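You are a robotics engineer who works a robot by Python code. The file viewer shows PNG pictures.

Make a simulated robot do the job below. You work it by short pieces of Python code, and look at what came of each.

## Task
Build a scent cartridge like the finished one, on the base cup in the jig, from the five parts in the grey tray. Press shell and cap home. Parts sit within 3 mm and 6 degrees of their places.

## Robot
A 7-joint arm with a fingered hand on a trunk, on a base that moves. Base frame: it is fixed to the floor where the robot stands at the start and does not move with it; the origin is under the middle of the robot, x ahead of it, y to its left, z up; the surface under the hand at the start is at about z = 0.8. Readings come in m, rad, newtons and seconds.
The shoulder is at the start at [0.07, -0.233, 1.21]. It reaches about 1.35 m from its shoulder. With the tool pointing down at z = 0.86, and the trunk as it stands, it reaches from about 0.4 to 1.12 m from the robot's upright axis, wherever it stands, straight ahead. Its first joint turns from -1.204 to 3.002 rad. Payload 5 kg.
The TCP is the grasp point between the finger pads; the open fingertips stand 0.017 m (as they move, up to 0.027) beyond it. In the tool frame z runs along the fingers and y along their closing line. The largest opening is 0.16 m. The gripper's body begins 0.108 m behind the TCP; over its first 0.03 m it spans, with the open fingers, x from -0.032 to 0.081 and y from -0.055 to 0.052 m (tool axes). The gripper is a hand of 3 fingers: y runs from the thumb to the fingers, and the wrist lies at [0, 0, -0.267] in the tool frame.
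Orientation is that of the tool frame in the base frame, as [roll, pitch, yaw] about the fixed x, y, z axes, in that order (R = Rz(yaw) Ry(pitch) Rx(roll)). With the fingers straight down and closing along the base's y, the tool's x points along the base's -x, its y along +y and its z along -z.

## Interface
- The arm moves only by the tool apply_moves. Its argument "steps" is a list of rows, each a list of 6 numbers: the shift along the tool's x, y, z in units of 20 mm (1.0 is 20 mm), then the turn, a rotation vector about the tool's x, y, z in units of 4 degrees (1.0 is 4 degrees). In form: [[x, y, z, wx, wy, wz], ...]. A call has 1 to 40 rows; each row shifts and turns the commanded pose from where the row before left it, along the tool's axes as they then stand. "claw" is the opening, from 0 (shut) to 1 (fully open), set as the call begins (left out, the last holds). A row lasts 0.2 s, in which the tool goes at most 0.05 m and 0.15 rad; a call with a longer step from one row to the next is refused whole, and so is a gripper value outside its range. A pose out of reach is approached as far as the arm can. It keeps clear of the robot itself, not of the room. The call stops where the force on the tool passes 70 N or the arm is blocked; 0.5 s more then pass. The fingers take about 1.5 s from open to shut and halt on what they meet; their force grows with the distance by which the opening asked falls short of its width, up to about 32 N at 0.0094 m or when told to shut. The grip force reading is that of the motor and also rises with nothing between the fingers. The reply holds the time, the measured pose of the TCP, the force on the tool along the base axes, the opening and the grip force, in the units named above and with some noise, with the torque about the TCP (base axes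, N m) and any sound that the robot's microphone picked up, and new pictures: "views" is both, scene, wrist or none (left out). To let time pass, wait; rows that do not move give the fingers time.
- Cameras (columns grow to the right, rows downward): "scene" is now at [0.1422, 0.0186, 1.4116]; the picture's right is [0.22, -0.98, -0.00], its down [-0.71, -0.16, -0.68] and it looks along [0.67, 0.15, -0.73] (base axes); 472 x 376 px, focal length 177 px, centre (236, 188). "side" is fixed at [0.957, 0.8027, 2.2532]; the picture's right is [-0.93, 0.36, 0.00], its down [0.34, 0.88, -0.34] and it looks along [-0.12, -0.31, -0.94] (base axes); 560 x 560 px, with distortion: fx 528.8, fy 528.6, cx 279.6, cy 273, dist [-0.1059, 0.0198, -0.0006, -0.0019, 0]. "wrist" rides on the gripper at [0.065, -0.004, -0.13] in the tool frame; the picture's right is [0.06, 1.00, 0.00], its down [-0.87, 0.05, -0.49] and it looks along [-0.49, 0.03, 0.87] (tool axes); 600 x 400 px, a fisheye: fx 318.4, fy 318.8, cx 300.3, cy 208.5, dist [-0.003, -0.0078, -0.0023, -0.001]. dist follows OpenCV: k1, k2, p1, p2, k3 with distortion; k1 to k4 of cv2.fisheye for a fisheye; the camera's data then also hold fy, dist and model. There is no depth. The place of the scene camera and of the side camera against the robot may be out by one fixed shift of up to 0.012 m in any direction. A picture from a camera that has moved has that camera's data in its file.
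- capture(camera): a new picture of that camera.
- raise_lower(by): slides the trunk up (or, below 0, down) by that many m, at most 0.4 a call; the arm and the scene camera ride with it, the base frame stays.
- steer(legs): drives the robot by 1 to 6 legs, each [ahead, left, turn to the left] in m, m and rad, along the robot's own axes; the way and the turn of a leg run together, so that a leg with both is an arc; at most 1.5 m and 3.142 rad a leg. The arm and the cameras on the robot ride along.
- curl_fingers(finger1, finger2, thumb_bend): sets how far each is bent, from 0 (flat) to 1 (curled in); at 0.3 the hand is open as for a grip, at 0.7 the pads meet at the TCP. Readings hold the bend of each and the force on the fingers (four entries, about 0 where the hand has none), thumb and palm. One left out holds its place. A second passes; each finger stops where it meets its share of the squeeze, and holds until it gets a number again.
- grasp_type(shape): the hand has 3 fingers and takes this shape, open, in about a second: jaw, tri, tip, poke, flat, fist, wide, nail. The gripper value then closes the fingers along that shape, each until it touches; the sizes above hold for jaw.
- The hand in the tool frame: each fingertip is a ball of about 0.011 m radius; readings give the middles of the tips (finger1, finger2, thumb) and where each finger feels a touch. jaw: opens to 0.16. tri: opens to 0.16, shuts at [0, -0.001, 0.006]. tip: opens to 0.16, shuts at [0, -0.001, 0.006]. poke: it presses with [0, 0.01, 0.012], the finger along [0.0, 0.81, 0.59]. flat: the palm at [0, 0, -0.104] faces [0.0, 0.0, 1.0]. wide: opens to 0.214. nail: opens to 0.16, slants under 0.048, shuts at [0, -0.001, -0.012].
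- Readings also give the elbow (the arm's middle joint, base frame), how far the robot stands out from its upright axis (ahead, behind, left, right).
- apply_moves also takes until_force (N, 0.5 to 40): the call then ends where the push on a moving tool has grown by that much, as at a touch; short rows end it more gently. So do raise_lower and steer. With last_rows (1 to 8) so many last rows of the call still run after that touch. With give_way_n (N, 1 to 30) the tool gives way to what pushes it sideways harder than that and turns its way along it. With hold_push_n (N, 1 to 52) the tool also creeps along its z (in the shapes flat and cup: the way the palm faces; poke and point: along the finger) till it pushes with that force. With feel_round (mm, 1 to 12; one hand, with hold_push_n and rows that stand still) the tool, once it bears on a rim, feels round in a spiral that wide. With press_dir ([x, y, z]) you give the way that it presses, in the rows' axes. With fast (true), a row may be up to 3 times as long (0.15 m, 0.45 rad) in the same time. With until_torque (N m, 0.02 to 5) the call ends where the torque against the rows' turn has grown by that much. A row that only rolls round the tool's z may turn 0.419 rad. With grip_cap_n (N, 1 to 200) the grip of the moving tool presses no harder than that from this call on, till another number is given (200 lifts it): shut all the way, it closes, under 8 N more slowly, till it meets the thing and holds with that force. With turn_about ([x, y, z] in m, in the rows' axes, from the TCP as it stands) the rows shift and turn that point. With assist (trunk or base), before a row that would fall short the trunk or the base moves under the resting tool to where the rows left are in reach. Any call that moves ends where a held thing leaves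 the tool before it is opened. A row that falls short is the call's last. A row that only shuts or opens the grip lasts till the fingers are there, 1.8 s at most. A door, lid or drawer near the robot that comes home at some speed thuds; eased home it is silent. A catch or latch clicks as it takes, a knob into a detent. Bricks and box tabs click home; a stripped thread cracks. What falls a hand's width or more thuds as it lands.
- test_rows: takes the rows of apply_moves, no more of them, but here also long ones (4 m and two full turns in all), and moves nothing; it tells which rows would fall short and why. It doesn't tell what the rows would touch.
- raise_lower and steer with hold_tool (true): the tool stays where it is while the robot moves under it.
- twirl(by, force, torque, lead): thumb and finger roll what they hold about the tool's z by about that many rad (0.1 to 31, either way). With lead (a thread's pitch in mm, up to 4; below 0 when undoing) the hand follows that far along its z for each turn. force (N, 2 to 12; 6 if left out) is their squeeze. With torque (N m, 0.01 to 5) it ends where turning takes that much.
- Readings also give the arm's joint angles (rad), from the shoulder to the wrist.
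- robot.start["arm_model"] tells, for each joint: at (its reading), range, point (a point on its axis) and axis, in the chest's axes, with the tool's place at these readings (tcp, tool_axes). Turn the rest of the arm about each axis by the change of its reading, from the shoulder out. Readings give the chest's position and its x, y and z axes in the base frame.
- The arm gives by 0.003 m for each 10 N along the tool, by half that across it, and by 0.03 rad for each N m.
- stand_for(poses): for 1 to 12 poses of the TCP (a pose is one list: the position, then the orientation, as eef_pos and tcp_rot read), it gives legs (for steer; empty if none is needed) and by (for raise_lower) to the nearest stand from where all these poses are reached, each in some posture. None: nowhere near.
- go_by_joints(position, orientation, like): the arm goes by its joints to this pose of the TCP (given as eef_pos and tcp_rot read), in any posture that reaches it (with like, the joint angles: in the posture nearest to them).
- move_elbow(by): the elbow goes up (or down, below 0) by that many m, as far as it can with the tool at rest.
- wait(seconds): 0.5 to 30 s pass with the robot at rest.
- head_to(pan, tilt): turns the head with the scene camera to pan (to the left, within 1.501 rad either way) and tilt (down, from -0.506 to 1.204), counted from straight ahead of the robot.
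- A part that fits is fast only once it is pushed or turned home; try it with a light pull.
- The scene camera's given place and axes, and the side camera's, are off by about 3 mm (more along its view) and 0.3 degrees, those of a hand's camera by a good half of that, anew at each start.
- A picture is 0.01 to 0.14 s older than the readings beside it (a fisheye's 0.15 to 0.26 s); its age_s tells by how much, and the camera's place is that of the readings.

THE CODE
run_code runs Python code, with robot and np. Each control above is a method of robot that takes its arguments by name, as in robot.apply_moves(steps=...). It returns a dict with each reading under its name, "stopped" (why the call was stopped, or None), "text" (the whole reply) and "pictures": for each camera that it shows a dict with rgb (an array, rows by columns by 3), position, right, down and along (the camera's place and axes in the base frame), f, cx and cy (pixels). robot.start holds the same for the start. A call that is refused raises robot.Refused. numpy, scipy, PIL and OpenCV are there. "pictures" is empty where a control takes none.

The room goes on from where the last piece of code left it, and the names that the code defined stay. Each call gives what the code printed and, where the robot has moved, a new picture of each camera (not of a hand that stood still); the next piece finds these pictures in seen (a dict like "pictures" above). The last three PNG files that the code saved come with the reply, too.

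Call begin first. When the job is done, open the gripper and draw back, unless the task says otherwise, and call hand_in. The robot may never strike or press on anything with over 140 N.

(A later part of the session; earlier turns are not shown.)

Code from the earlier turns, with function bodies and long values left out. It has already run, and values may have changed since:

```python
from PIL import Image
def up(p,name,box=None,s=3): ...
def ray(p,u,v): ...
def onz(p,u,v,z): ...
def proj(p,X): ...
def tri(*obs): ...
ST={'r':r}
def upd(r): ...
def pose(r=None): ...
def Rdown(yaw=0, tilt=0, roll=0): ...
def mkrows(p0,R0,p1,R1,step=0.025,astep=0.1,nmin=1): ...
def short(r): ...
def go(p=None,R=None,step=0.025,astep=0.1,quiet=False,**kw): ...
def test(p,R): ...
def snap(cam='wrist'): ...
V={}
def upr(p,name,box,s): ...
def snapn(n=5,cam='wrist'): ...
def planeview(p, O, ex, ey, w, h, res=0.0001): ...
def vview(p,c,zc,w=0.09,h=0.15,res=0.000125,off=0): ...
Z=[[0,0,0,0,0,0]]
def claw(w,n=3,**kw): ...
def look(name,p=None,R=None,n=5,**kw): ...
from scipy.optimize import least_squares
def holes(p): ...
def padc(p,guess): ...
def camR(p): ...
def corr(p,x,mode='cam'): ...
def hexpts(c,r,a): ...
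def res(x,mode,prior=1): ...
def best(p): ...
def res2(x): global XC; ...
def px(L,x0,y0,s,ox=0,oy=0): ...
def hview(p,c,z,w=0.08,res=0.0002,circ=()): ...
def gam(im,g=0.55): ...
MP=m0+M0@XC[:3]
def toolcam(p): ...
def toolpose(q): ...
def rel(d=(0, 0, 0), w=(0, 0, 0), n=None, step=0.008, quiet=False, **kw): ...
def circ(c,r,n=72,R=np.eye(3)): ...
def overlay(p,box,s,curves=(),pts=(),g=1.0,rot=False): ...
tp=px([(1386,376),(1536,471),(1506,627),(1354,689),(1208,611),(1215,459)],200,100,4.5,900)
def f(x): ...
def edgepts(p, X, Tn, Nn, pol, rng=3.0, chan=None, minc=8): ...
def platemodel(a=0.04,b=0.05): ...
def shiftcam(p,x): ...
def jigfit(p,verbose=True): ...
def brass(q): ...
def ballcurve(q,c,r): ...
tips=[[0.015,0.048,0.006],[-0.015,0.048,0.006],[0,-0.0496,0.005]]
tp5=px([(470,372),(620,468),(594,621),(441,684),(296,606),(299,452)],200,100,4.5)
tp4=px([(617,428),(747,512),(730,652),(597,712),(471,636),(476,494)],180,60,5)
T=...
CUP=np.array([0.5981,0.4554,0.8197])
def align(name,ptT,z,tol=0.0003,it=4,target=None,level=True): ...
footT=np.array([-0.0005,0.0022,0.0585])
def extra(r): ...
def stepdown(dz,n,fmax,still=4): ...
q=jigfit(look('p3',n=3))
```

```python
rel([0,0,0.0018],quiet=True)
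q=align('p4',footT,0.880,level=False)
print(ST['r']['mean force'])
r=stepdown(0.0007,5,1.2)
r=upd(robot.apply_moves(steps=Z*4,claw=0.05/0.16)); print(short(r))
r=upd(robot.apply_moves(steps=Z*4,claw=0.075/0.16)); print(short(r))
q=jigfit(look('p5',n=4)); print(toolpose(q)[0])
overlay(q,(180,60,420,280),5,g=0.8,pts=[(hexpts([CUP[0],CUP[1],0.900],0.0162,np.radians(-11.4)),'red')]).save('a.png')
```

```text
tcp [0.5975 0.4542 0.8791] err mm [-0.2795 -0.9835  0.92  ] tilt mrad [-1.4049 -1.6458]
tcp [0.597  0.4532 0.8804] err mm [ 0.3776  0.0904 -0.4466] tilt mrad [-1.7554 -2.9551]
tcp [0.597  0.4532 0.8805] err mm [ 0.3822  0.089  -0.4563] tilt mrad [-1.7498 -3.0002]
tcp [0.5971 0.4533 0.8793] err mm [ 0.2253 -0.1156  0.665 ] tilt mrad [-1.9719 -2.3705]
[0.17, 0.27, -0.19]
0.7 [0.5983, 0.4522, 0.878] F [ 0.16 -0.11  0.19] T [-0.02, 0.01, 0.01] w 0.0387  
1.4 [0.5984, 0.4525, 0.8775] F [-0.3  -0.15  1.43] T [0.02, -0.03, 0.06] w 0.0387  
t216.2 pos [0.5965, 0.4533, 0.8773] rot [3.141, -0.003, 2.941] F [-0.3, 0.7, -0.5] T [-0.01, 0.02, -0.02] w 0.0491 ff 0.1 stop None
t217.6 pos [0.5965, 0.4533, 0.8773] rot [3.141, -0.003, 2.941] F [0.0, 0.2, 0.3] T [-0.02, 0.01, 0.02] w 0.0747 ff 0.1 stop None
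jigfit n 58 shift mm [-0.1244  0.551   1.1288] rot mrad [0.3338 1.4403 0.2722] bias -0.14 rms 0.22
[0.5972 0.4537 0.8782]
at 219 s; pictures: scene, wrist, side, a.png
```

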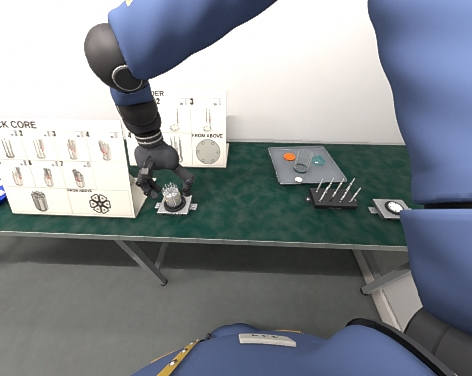

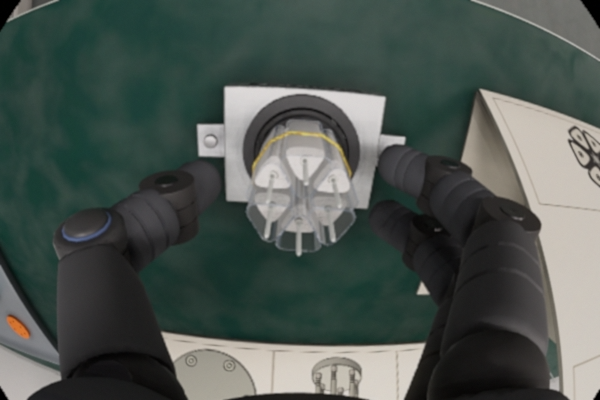

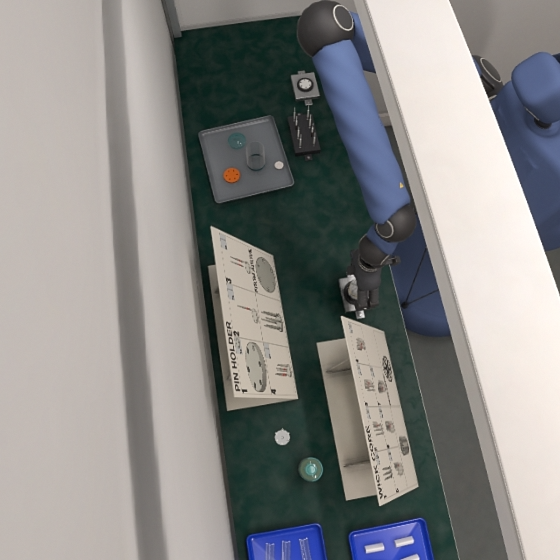

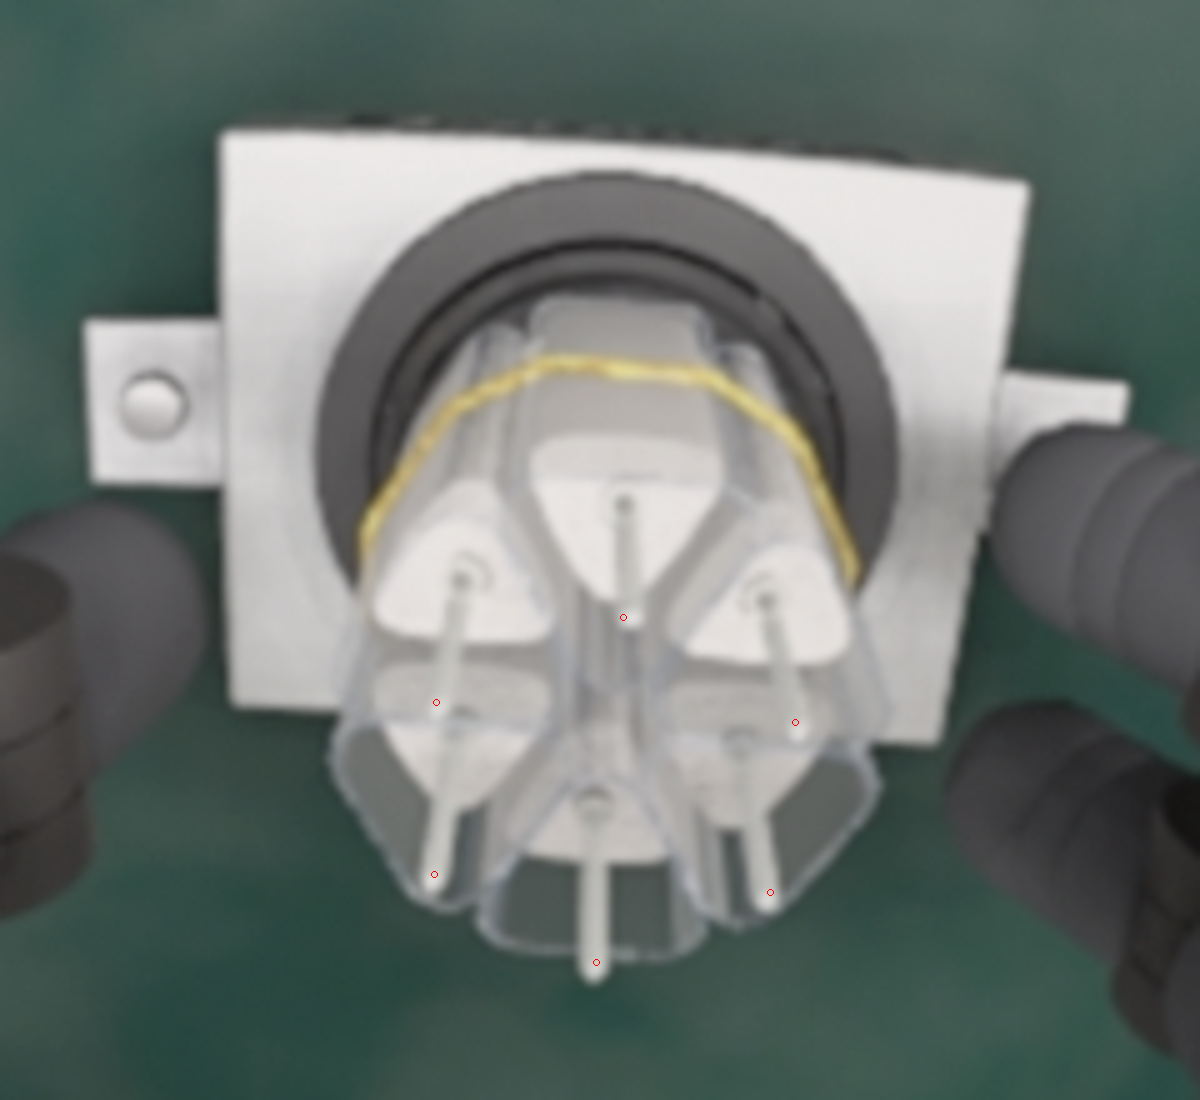

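```python
rel([0,0,0.024],quiet=True); look('q1',n=6)
rel([0,0,0.03],quiet=True); look('q2',n=6)
look('q3',[0.655,0.44,0.935],Rdown(-11.4,0),n=6,step=0.012)
look('q4',[0.60,0.45,0.935],Rdown(40,0),n=6,step=0.012)
look('q5',[0.575,0.455,0.93],Rdown(-11.4,-30),n=6,step=0.012,astep=0.08)
Q={k:jigfit(V[k]) for k in ['p5','q1','q2','q3','q4','q5']}
ims=[];BX={}
for k,q in Q.items():
    u,v=proj(q,[CUP[0],CUP[1],0.893])[0].astype(int); BX[k]=(u-60,v-60,u+60,v+60)
    ims.append(np.array(overlay(q,BX[k],5,pts=[(hexpts([CUP[0],CUP[1],0.900],0.0162,np.radians(-11.4)),'red')])))
print(BX)
Image.fromarray(np.vstack([np.hstack(ims[:3]),np.hstack(ims[3:])])).save('a.png')
```

```text
t224.5 pos [0.6574, 0.439, 0.9352] rot [3.138, 0.003, 2.941] F [-0.1, -0.6, 0.0] T [-0.03, 0.03, -0.03] w 0.0747 ff 0.1 stop None
t227.8 pos [0.5991, 0.4513, 0.9354] rot [-3.133, 0.001, -2.444] F [0.1, 0.0, 0.5] T [0.0, -0.03, 0.0] w 0.0747 ff 0.1 stop None
t231.8 pos [0.5759, 0.456, 0.9297] rot [3.141, 0.516, 2.946] F [-0.6, 0.8, -0.2] T [-0.03, 0.0, -0.02] w 0.0747 ff 0.1 stop None
jigfit n 58 shift mm [-0.1244  0.551   1.1288] rot mrad [0.3338 1.4403 0.2722] bias -0.14 rms 0.22
jigfit n 60 shift mm [0.5927 0.368  1.075 ] rot mrad [ 0.1246  0.4154 -0.253 ] bias -0.21 rms 0.16
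jigfit n 63 shift mm [0.624  0.1566 0.369 ] rot mrad [-0.2748 -0.3092 -0.1861] bias -0.19 rms 0.12
jigfit n 58 shift mm [-0.2748  0.0451  0.4076] rot mrad [0.1796 0.1289 0.9347] bias -0.37 rms 0.10
jigfit n 64 shift mm [0.64   0.6951 0.7488] rot mrad [ 0.4024 -0.4263 -0.5653] bias -0.22 rms 0.28
jigfit n 49 shift mm [-0.4005  0.0629  0.3065] rot mrad [1.2916 0.1225 1.3358] bias -0.10 rms 0.15
{'p5': (np.int64(241), np.int64(151), np.int64(361), np.int64(271)), 'q1': (np.int64(242), np.int64(126), np.int64(362), np.int64(246)), 'q2': (np.int64(241), np.int64(103), np.int64(361), np.int64(223)), 'q3': (np.int64(252), np.int64(-6), np.int64(372), np.int64(114)), 'q4': (np.int64(245), np.int64(103), np.int64(365), np.int64(223)), 'q5': (np.int64(243), np.int64(103), np.int64(363), np.int64(223))}
at 233 s; pictures: scene, wrist, side, a.png
```

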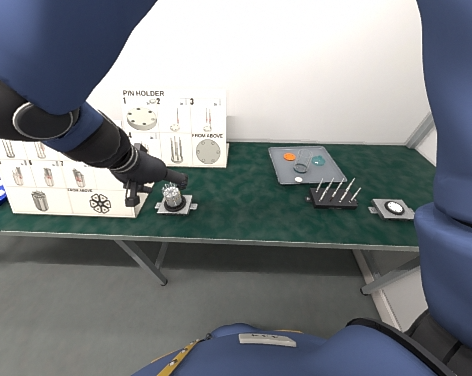

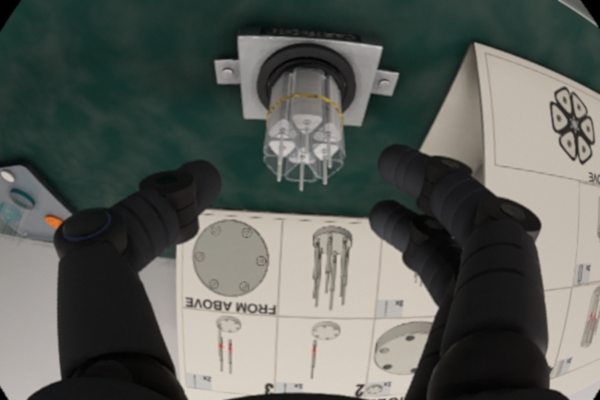

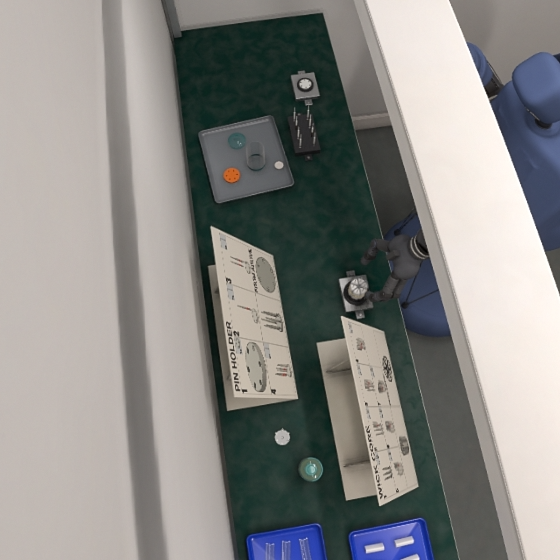

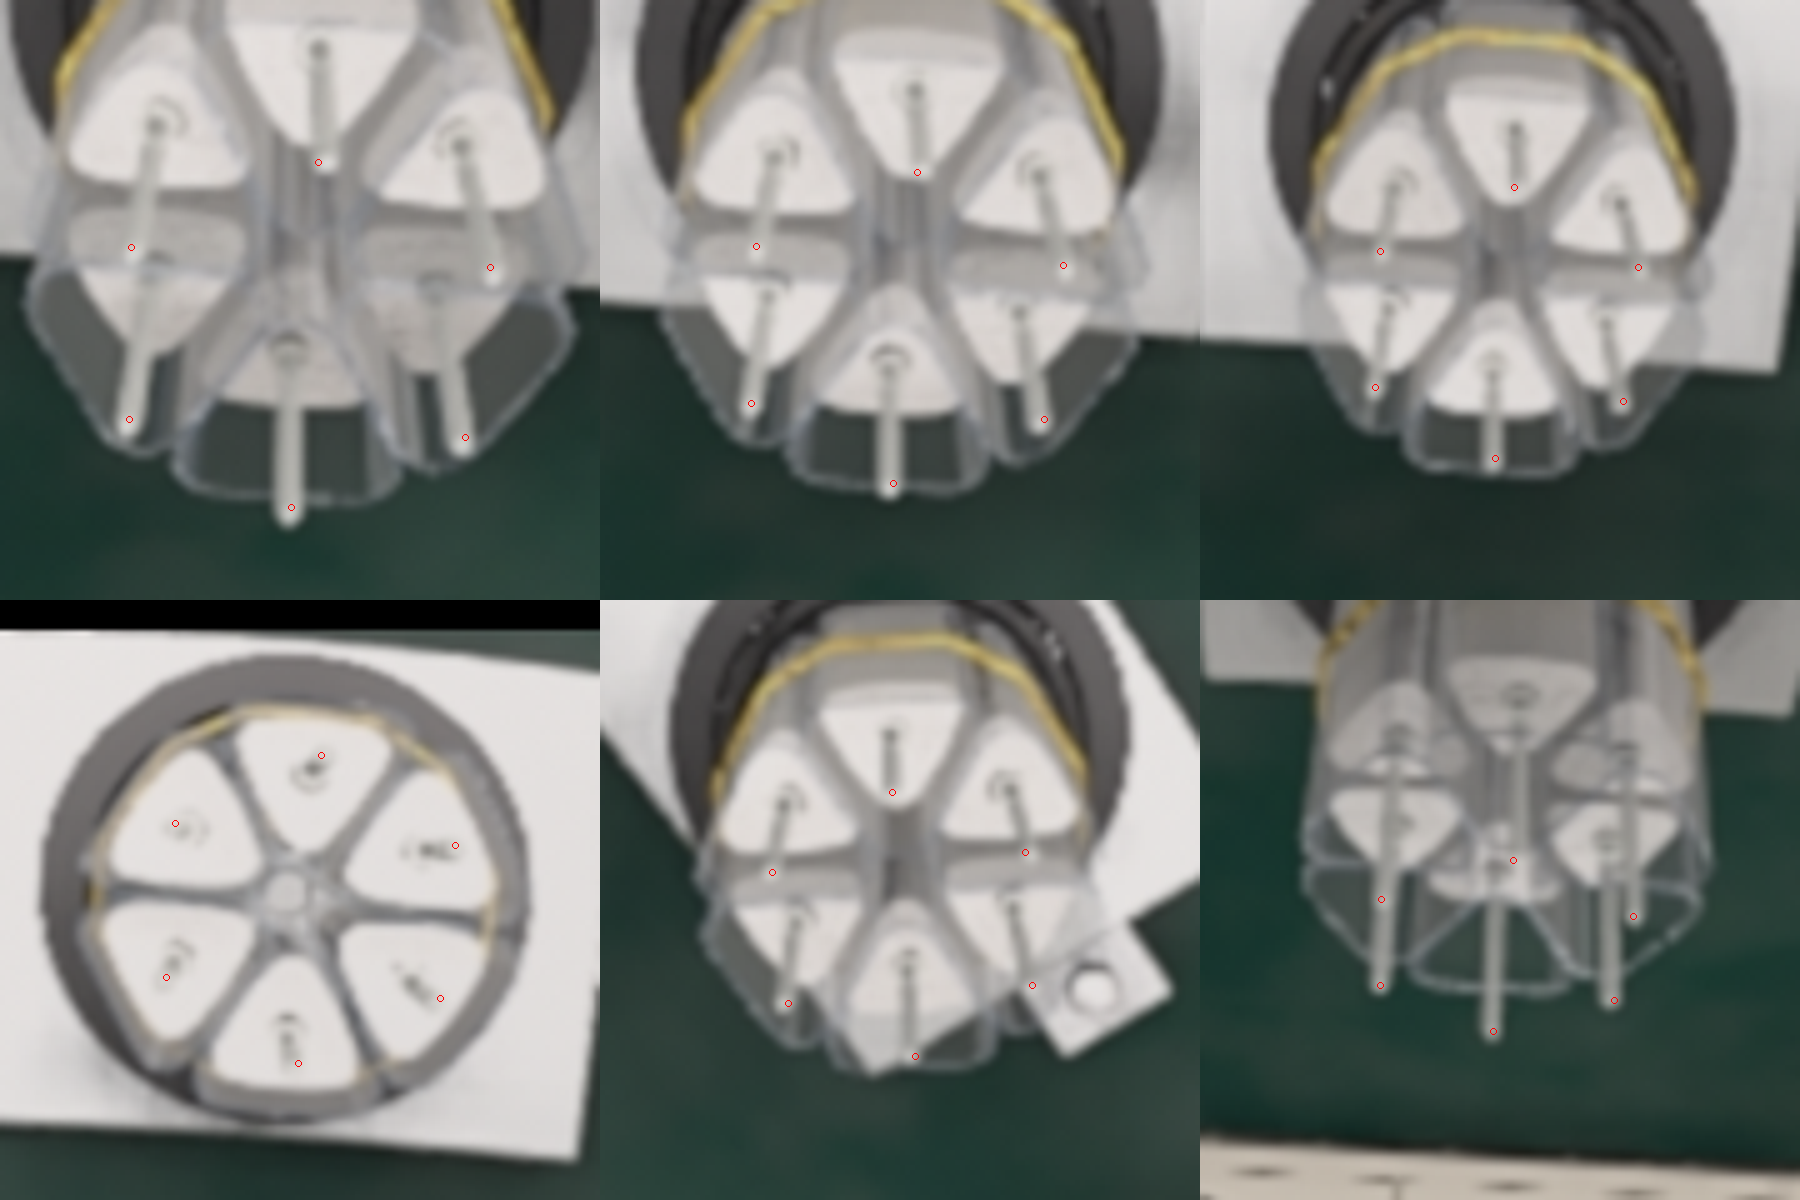

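```python
PK={'p5':px([(288,513),(462,443),(493,275),(324,161),(133,254),(127,425)],*BX['p5'][:2],5),
'q1':px([(889,487),(1042,423),(1066,270),(921,173),(757,251),(750,408)],*BX['q1'][:2],5,600),
'q2':px([(1493,461),(1622,404),(1639,271),(1517,186),(1380,255),(1375,391)],*BX['q2'][:2],5,1200),
'q5':px([(1492,1033),(1611,1001),(1635,919),(1518,863),(1383,901),(1380,987)],*BX['q5'][:2],5,1200,600)}
s=least_squares(lambda x:np.concatenate([(proj(Q[k],hexpts(x[:3],x[3],x[4]))-PK[k]).ravel() for k in PK]),[CUP[0],CUP[1],0.9,0.0162,-0.2],x_scale=0.001)
PIN=s.x.copy(); print(PIN*1000,np.degrees(PIN[4]),np.sqrt(np.mean(s.fun**2)))
rows_=[]
for k in ['p5','q1','q3','q4','q5']:
    q=Q[k]; row=[]
    for X in hexpts(PIN[:3],PIN[3],PIN[4]):
        u,v=np.round(proj(q,X)[0]).astype(int); box=(u-10,v-12,u+10,v+8)
        qq=dict(q); c=q['rgb'][v-12:v+8,u-10:u+10].astype(float); lo,hi=c.min(),c.max(); qq['rgb']=np.clip((q['rgb']-lo)/(hi-lo)*255,0,255).astype(np.uint8)
        row.append(np.array(overlay(qq,box,14,curves=[(circ(X,0.0011),'red'),(np.array([X,X-[0,0,0.025]]),'blue')])))
    rows_.append(np.hstack(row))
Image.fromarray(np.vstack(rows_)).save('a.png')
```

```text
[ 598.4604  455.3509  900.0327   16.2794 -211.039 ] -12.091645816161673 0.3924836478142976
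at 233 s; pictures: a.png
```

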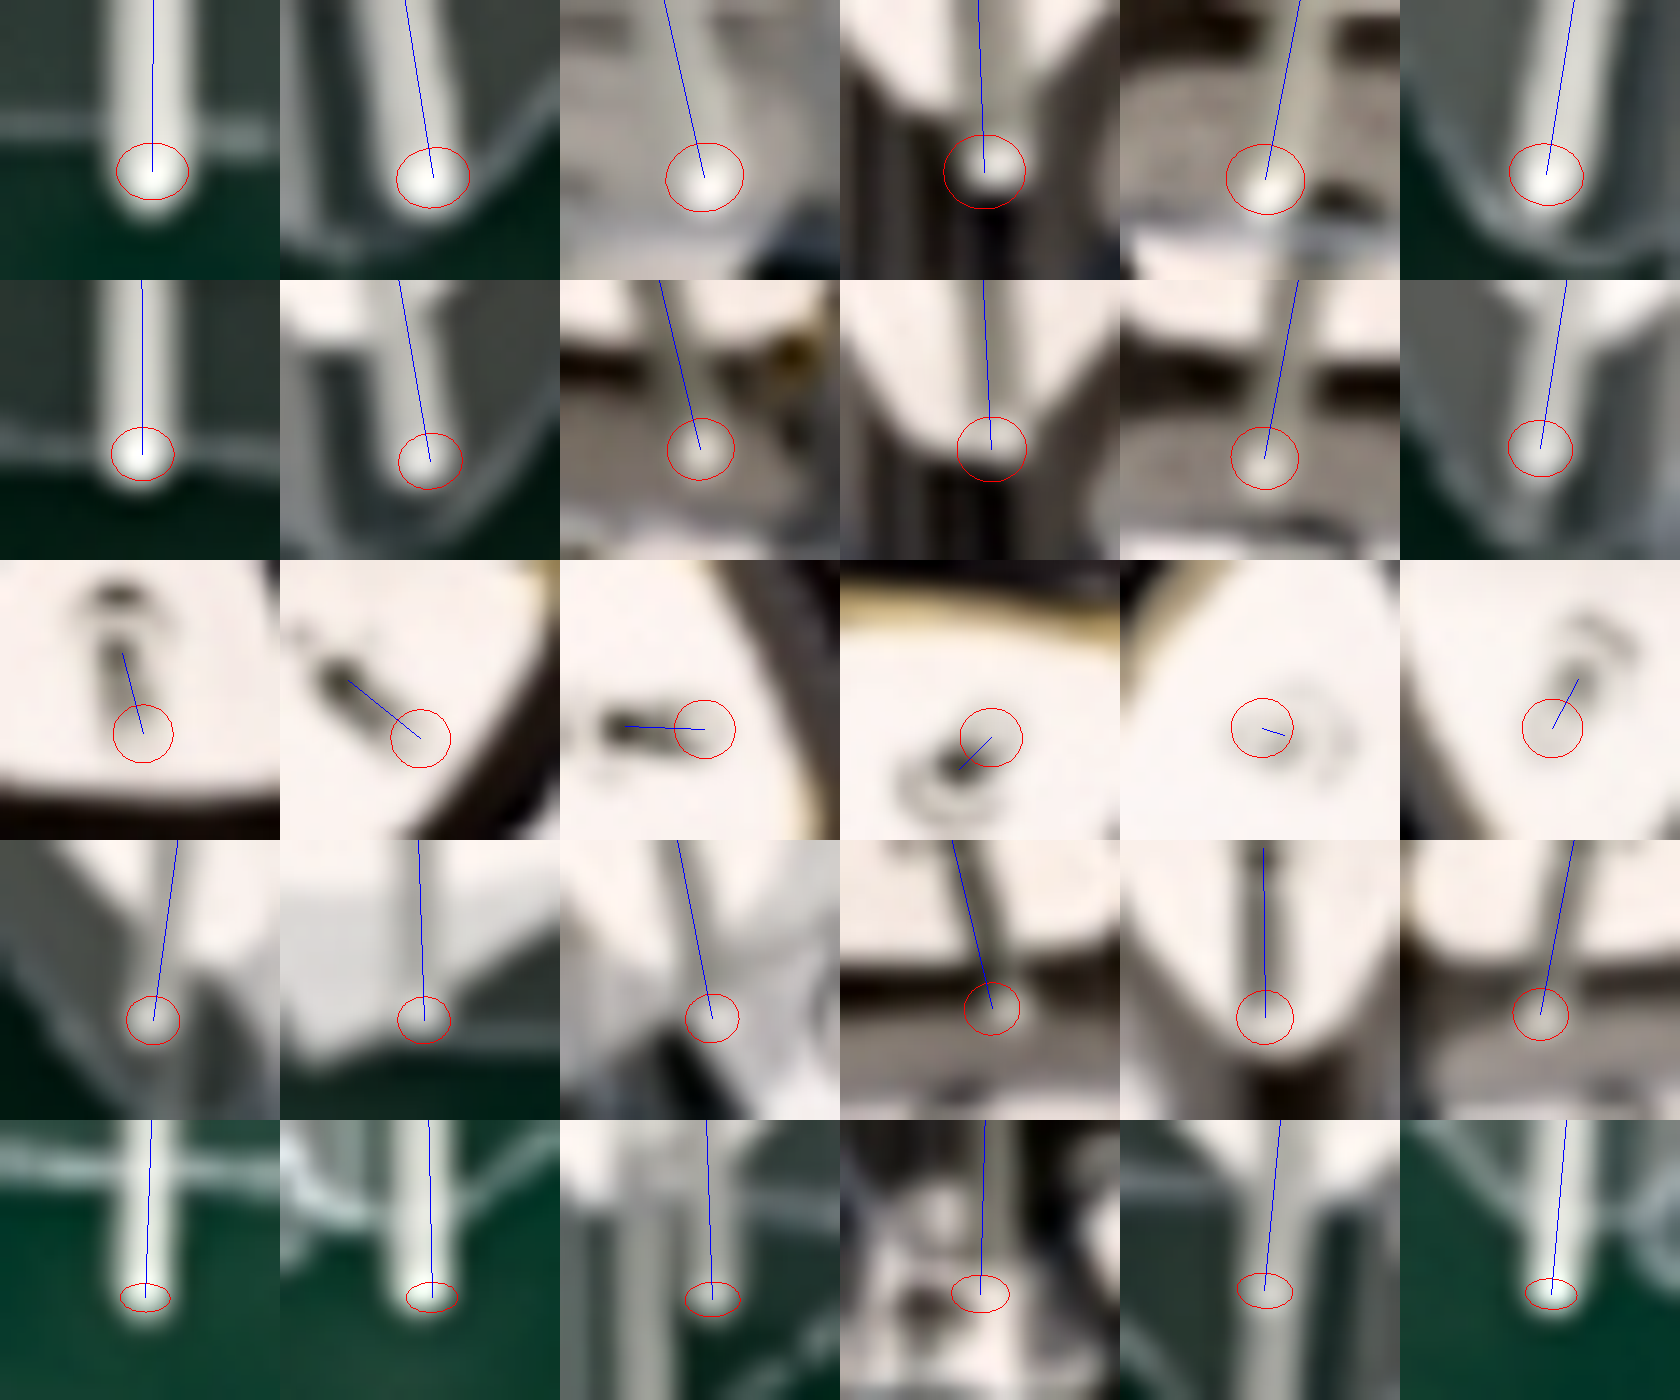

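```python
go([0.57,0.42,1.0],Rdown(-11.4,0),step=0.015,astep=0.08)
go([0.52,0.25,1.1],Rdown(-11.4,0))
upd(robot.grasp_type(shape='nail')); claw(0.048)
upd(robot.head_to(pan=-0.15,tilt=0.1)); s=snap('scene'); print(s['position'],s['along'])
p=s['position']+np.array([0.17,-0.025,-0.01]); test(p,Rdown(-8,0)); p=s['position']+np.array([0.22,-0.033,-0.01]); test(p,Rdown(-8,0))
```

```text
t234.8 pos [0.5692, 0.4197, 1.0001] rot [3.141, 0.001, 2.944] F [0.2, -0.2, -0.3] T [-0.02, -0.01, -0.01] w 0.0748 ff 0.2 stop None
t237.1 pos [0.5175, 0.2513, 1.0983] rot [3.14, 0.003, 2.944] F [1.0, 0.2, -0.2] T [0.0, 0.01, 0.03] w 0.0748 ff 0.1 stop None
[0.199  0.3016 1.3542] [ 0.9818 -0.1585 -0.1044]
would fall short: row 8 (row 8: joint 1, 5 at its end (1 is at the shoulder); short by 0.031 m and 0.0 rad; the last pose is in reach with the trunk moved by -0.05 m; with assist the robot looks for a place from which the rows are in reach)
fingertips at the last pose, as now bent (base frame): [[0.36, 0.313, 1.357], [0.39, 0.309, 1.357], [0.365, 0.241, 1.359]]
would fall short: row 7 (row 7: joint 1, 5 at its end (1 is at the shoulder); short by 0.03 m and 0.0 rad; the last pose is in reach with the trunk moved by 0.05 m; with assist the robot looks for a place from which the rows are in reach)
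fingertips at the last pose, as now bent (base frame): [[0.41, 0.305, 1.357], [0.44, 0.301, 1.357], [0.415, 0.233, 1.359]]
at 242 s; pictures: scene, wrist, side
```

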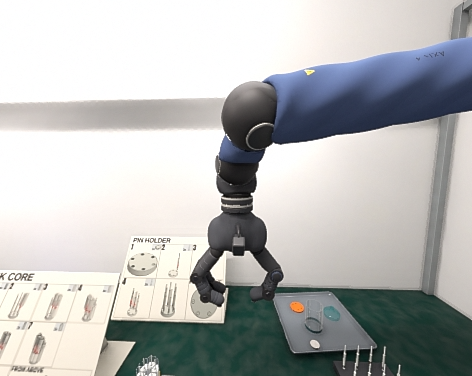

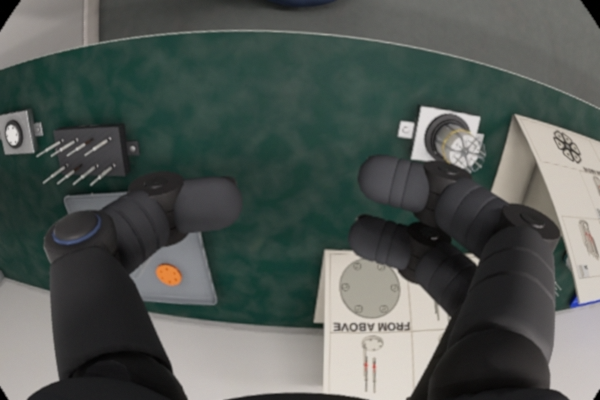

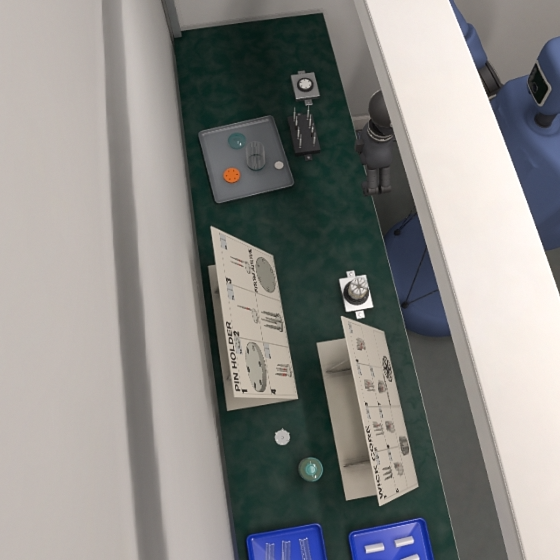

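```python
p,R=np.array([0.385,0.272,1.26]),Rdown(-9,25)
p0,R0=pose(); t=robot.test_rows(steps=mkrows(p0,R0,p,R,0.04,0.14)); print(t['text'])
if t['text'].startswith('every'):
    go(p,R); upd(robot.head_to(pan=-0.15,tilt=0.45)); upd(robot.wait(seconds=0.7))
    s=snapn(8,'scene'); V['n1']=s; tp_,R_=pose(); print(ST['r']['fingertips'],ST['r']['width'],ST['r']['joint angles'])
    u,v=proj(s,tp_)[0].astype(int)
    overlay(s,(u-75,v-50,u+75,v+25),11,g=0.6).save('a.png')
```

```text
every row is in reach
fingertips at the last pose, as now bent (base frame): [[0.383, 0.308, 1.278], [0.41, 0.303, 1.265], [0.386, 0.235, 1.274]]
t244.9 pos [0.3857, 0.2723, 1.2606] rot [3.14, -0.434, 2.984] F [0.6, -1.2, -0.3] T [0.04, 0.01, 0.0] w 0.0488 ff 0.0 stop None
[[0.0156, 0.0345, -0.0114], [-0.0152, 0.0348, -0.0112], [0.0, -0.0364, -0.0128]] 0.0488 [2.704, 0.543, -1.74, 2.073, -1.272, 1.477, 1.854]
at 247 s; pictures: scene, wrist, side, a.png
```

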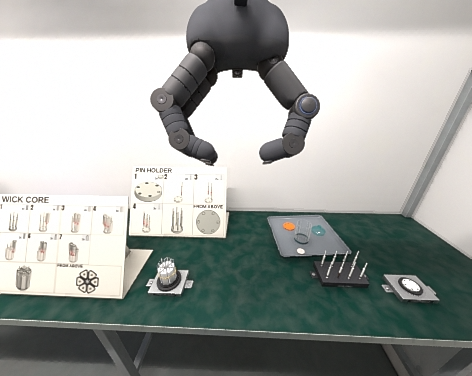

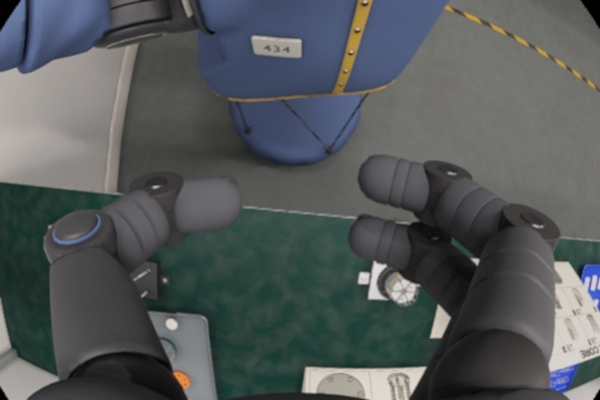

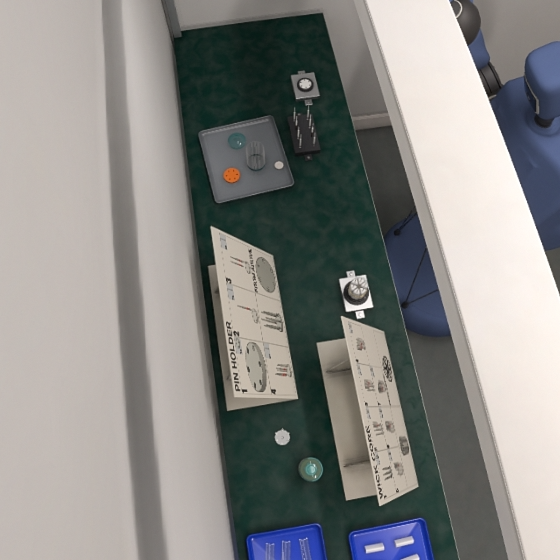

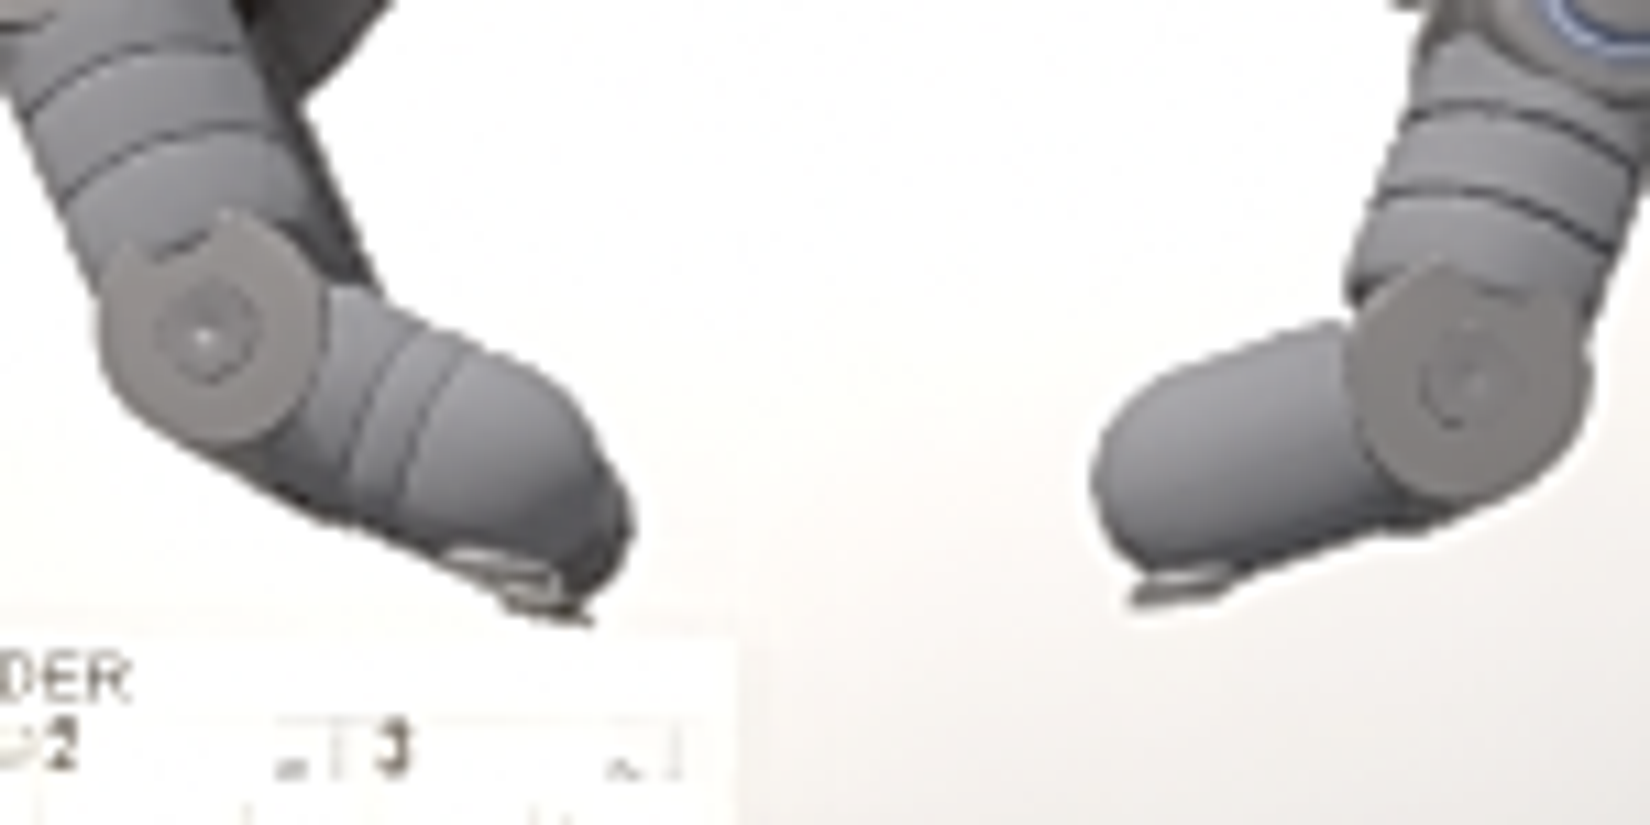

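```python
upd(robot.head_to(pan=-0.15,tilt=0.8))
go([0.55,0.2,1.12],Rdown(-12,0))
go([0.80,-0.0375,0.97],Rdown(-12,0))
look('d1',[0.8009,-0.0378,0.86],Rdown(-12,0),step=0.012)
def discfit(p,r=0.01628,prior=None):
    T=toolcam(p); h=holes(p)
    X=np.array([onz(T,u,v,0.0) for u,v in h]); c=X.mean(0); a=np.arctan2(X[:,1]-c[1],X[:,0]-c[0]); o=np.argsort((a+np.pi/6)%(2*np.pi)); h=h[o]
    s=least_squares(lambda x:(proj(T,hexpts(x[:3],r,x[3]))-h).ravel(),[c[0],c[1],0,a[o][0]],x_scale=0.001)
    return s.x,np.sqrt(np.mean(s.fun**2)),h
x,e,h=discfit(V['d1']); print(x*1000,e,toolpose(best(V['d1']))[0])
up(V['d1'],'a.png',(150,50,450,275),5)
```

```text
t250.6 pos [0.5504, 0.1995, 1.1201] rot [3.142, 0.0, 2.928] F [0.0, -0.2, -0.7] T [-0.02, -0.02, 0.02] w 0.0488 ff 0.2 stop None
t254.9 pos [0.7994, -0.0384, 0.9701] rot [-3.14, 0.0, 2.929] F [-0.3, 0.3, -1.0] T [-0.01, 0.01, 0.0] w 0.0488 ff 0.0 stop None
t257.3 pos [0.8014, -0.0375, 0.8627] rot [-3.139, -0.003, 2.934] F [-0.6, 0.6, -0.1] T [-0.02, 0.01, 0.0] w 0.0488 ff 0.0 stop None
[ 0.2652 -0.9623 52.004  15.5514] 0.07184104696882711 [ 0.8011 -0.0369  0.8618]
at 258 s; pictures: scene, wrist, side, a.png
```

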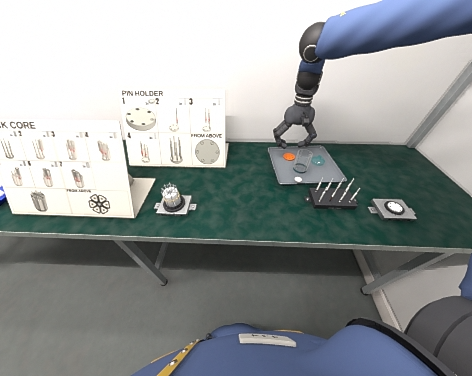

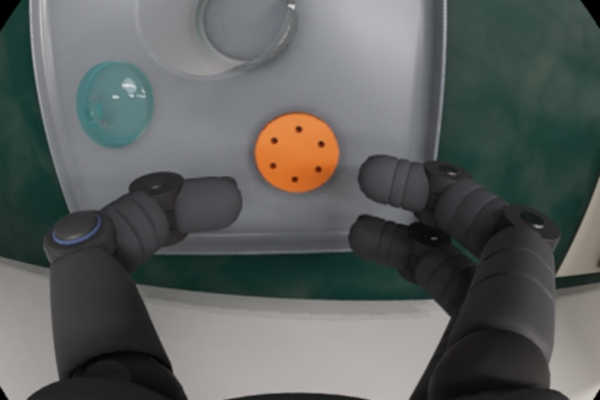

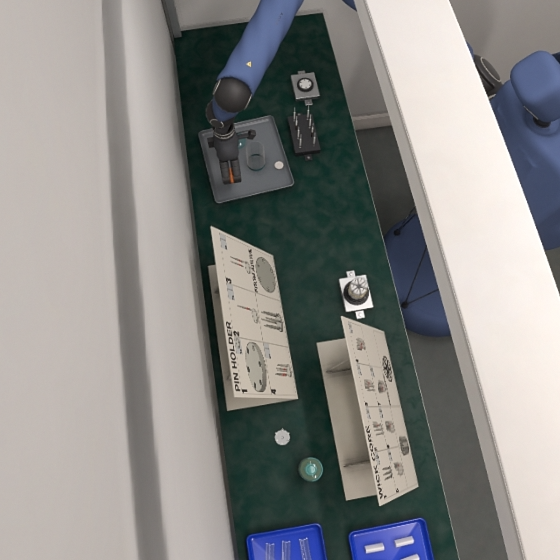

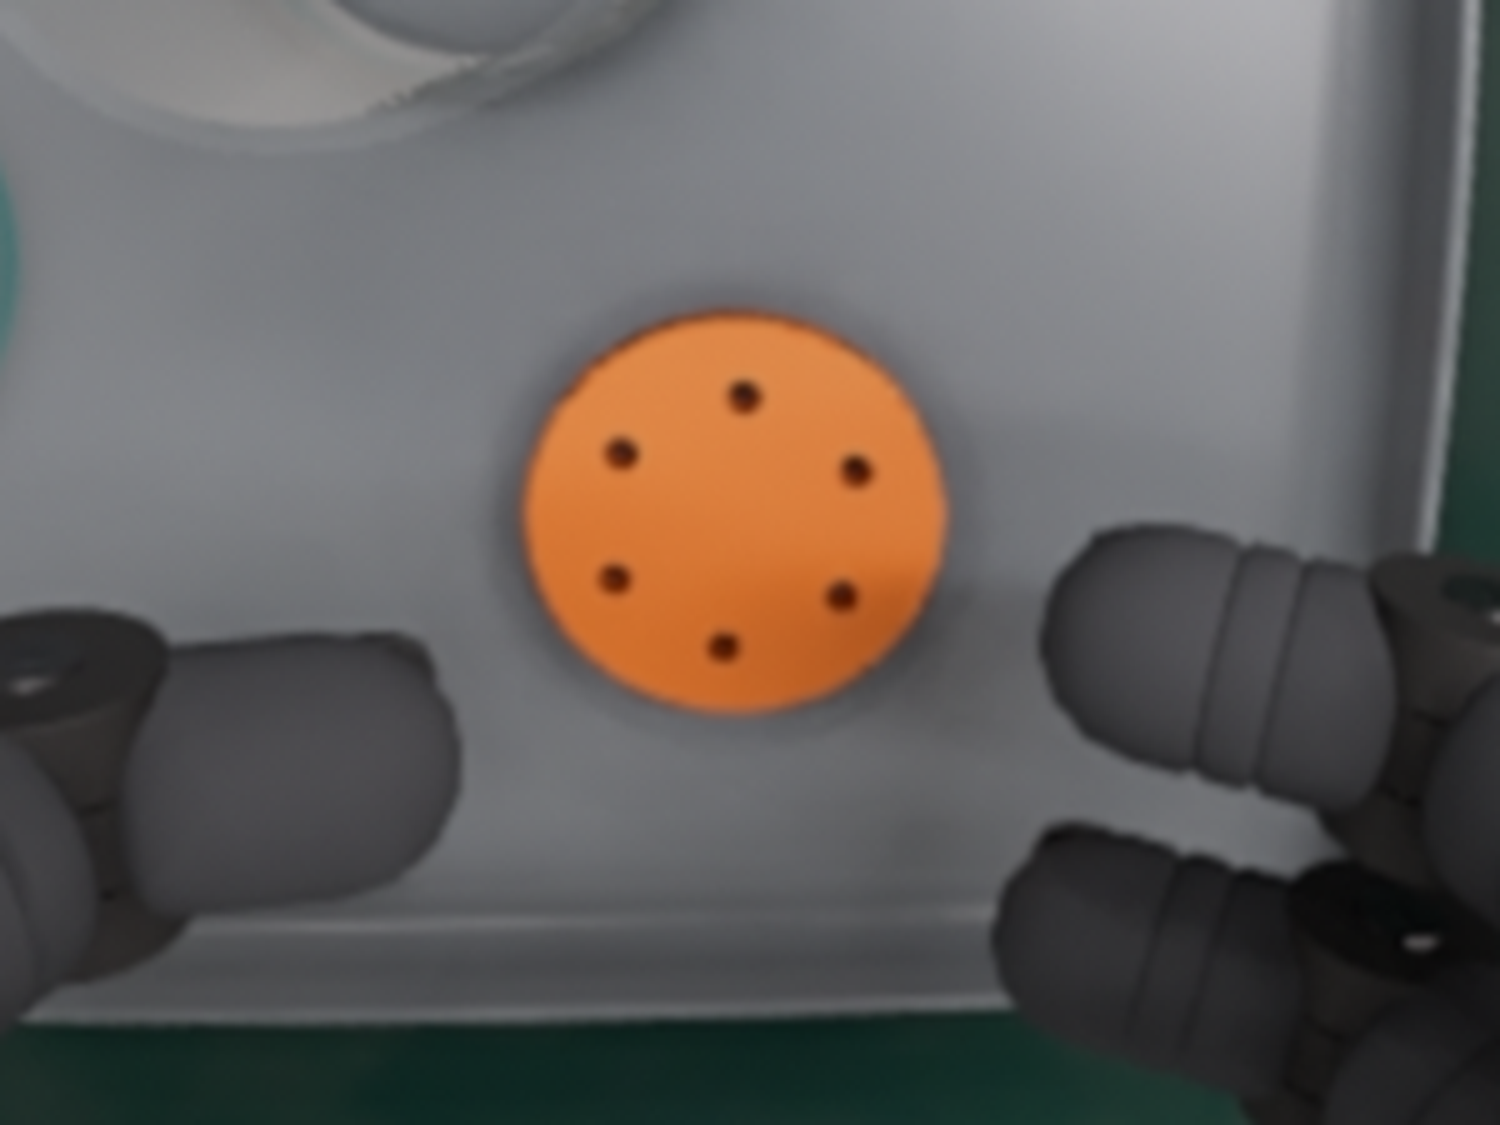

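```python
R_=pose()[1]
rel(R_@[0.0003,-0.0015,0]+[0,0,-0.042],step=0.01)
look('d2',n=3); x,e,h=discfit(V['d2']); print(x*1000,e,toolpose(best(V['d2']))[0])
rel(R_@[x[0],x[1]-0.0005,0]+[0,0,-0.004],quiet=True)
look('d2',n=3); x,e,h=discfit(V['d2']); print(x*1000,e,toolpose(best(V['d2']))[0])
r=stepdown(0.001,14,2.5)
print(r['finger forces'],r['fingertips'],r.get('touch'))
look('d3',n=3); x,e,h=discfit(V['d3']); print(x*1000,e,toolpose(best(V['d3']))[0])
up(V['d3'],'a.png',(170,100,430,300),5)
```

```text
t259.7 pos [0.8013, -0.0393, 0.8197] rot [-3.139, -0.003, 2.934] F [0.4, -0.1, -0.4] T [0.03, -0.03, 0.01] w 0.0488 ff 0.2 stop None []
[ 0.2931  1.3903 10.5819 15.4203] 0.06480663864198165 [ 0.801  -0.0387  0.8196]
[ 0.5202  0.111   6.4231 15.3059] 0.04987011297138562 [ 0.8013 -0.0371  0.816 ]
1.0 [0.801, -0.0392, 0.815] F [ 0.    0.09 -0.15] T [0.01, -0.02, -0.02] w 0.0488  
2.0 [0.8009, -0.0377, 0.8131] F [-0.08  0.09 -0.25] T [0.0, 0.0, -0.01] w 0.0488  
3.0 [0.8007, -0.0372, 0.8132] F [ 0.16 -0.12 -0.16] T [-0.01, -0.02, 0.02] w 0.0488  
4.0 [0.8011, -0.0383, 0.8114] F [-0.31 -0.12  0.  ] T [0.03, 0.0, 0.01] w 0.0488  
5.0 [0.7993, -0.0377, 0.8109] F [-0.09 -0.11 -0.21] T [-0.04, -0.02, 0.0] w 0.0488  
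6.0 [0.801, -0.0382, 0.81] F [ 0.02 -0.09 -0.23] T [-0.04, 0.03, -0.02] w 0.0488  
7.0 [0.8014, -0.0385, 0.8082] F [-0.18  0.03  0.03] T [0.0, -0.02, 0.02] w 0.0488  
8.0 [0.8001, -0.0391, 0.8075] F [-0.01 -0.03 -0.16] T [0.0, -0.04, 0.02] w 0.0488  
9.0 [0.8013, -0.0394, 0.8086] F [ 0.1  -0.13 -0.2 ] T [-0.02, 0.02, -0.03] w 0.0488  
10.0 [0.8, -0.0383, 0.807] F [-0.19  0.25 -0.14] T [0.0, 0.0, 0.01] w 0.0488  
11.0 [0.8004, -0.0388, 0.8044] F [ 0.   -0.16 -0.07] T [-0.01, -0.01, 0.0] w 0.0488  
12.0 [0.8006, -0.0376, 0.8038] F [-0.19 -0.21 -0.26] T [0.02, 0.01, 0.02] w 0.0488  
13.0 [0.8005, -0.0394, 0.8041] F [0.17 0.47 2.33] T [0.02, -0.03, 0.06] w 0.0485  
14.0 [0.8006, -0.0391, 0.8036] F [0.09 0.12 3.26] T [0.09, -0.04, 0.0] w 0.0485  
[1.4, 1.9, 0.1, 0.1, 0.0, 0.0] [[0.015, 0.033, -0.0122], [-0.0154, 0.0343, -0.0118], [0.0, -0.0364, -0.0128]] [[0.0133, 0.0298, -0.0005], [-0.0169, 0.0291, -0.0008], None]
[-0.1296  0.9062 -6.1412 15.3139] 0.09494231127338909 [ 0.8005 -0.0387  0.8036]
at 279 s; pictures: scene, wrist, side, a.png
```

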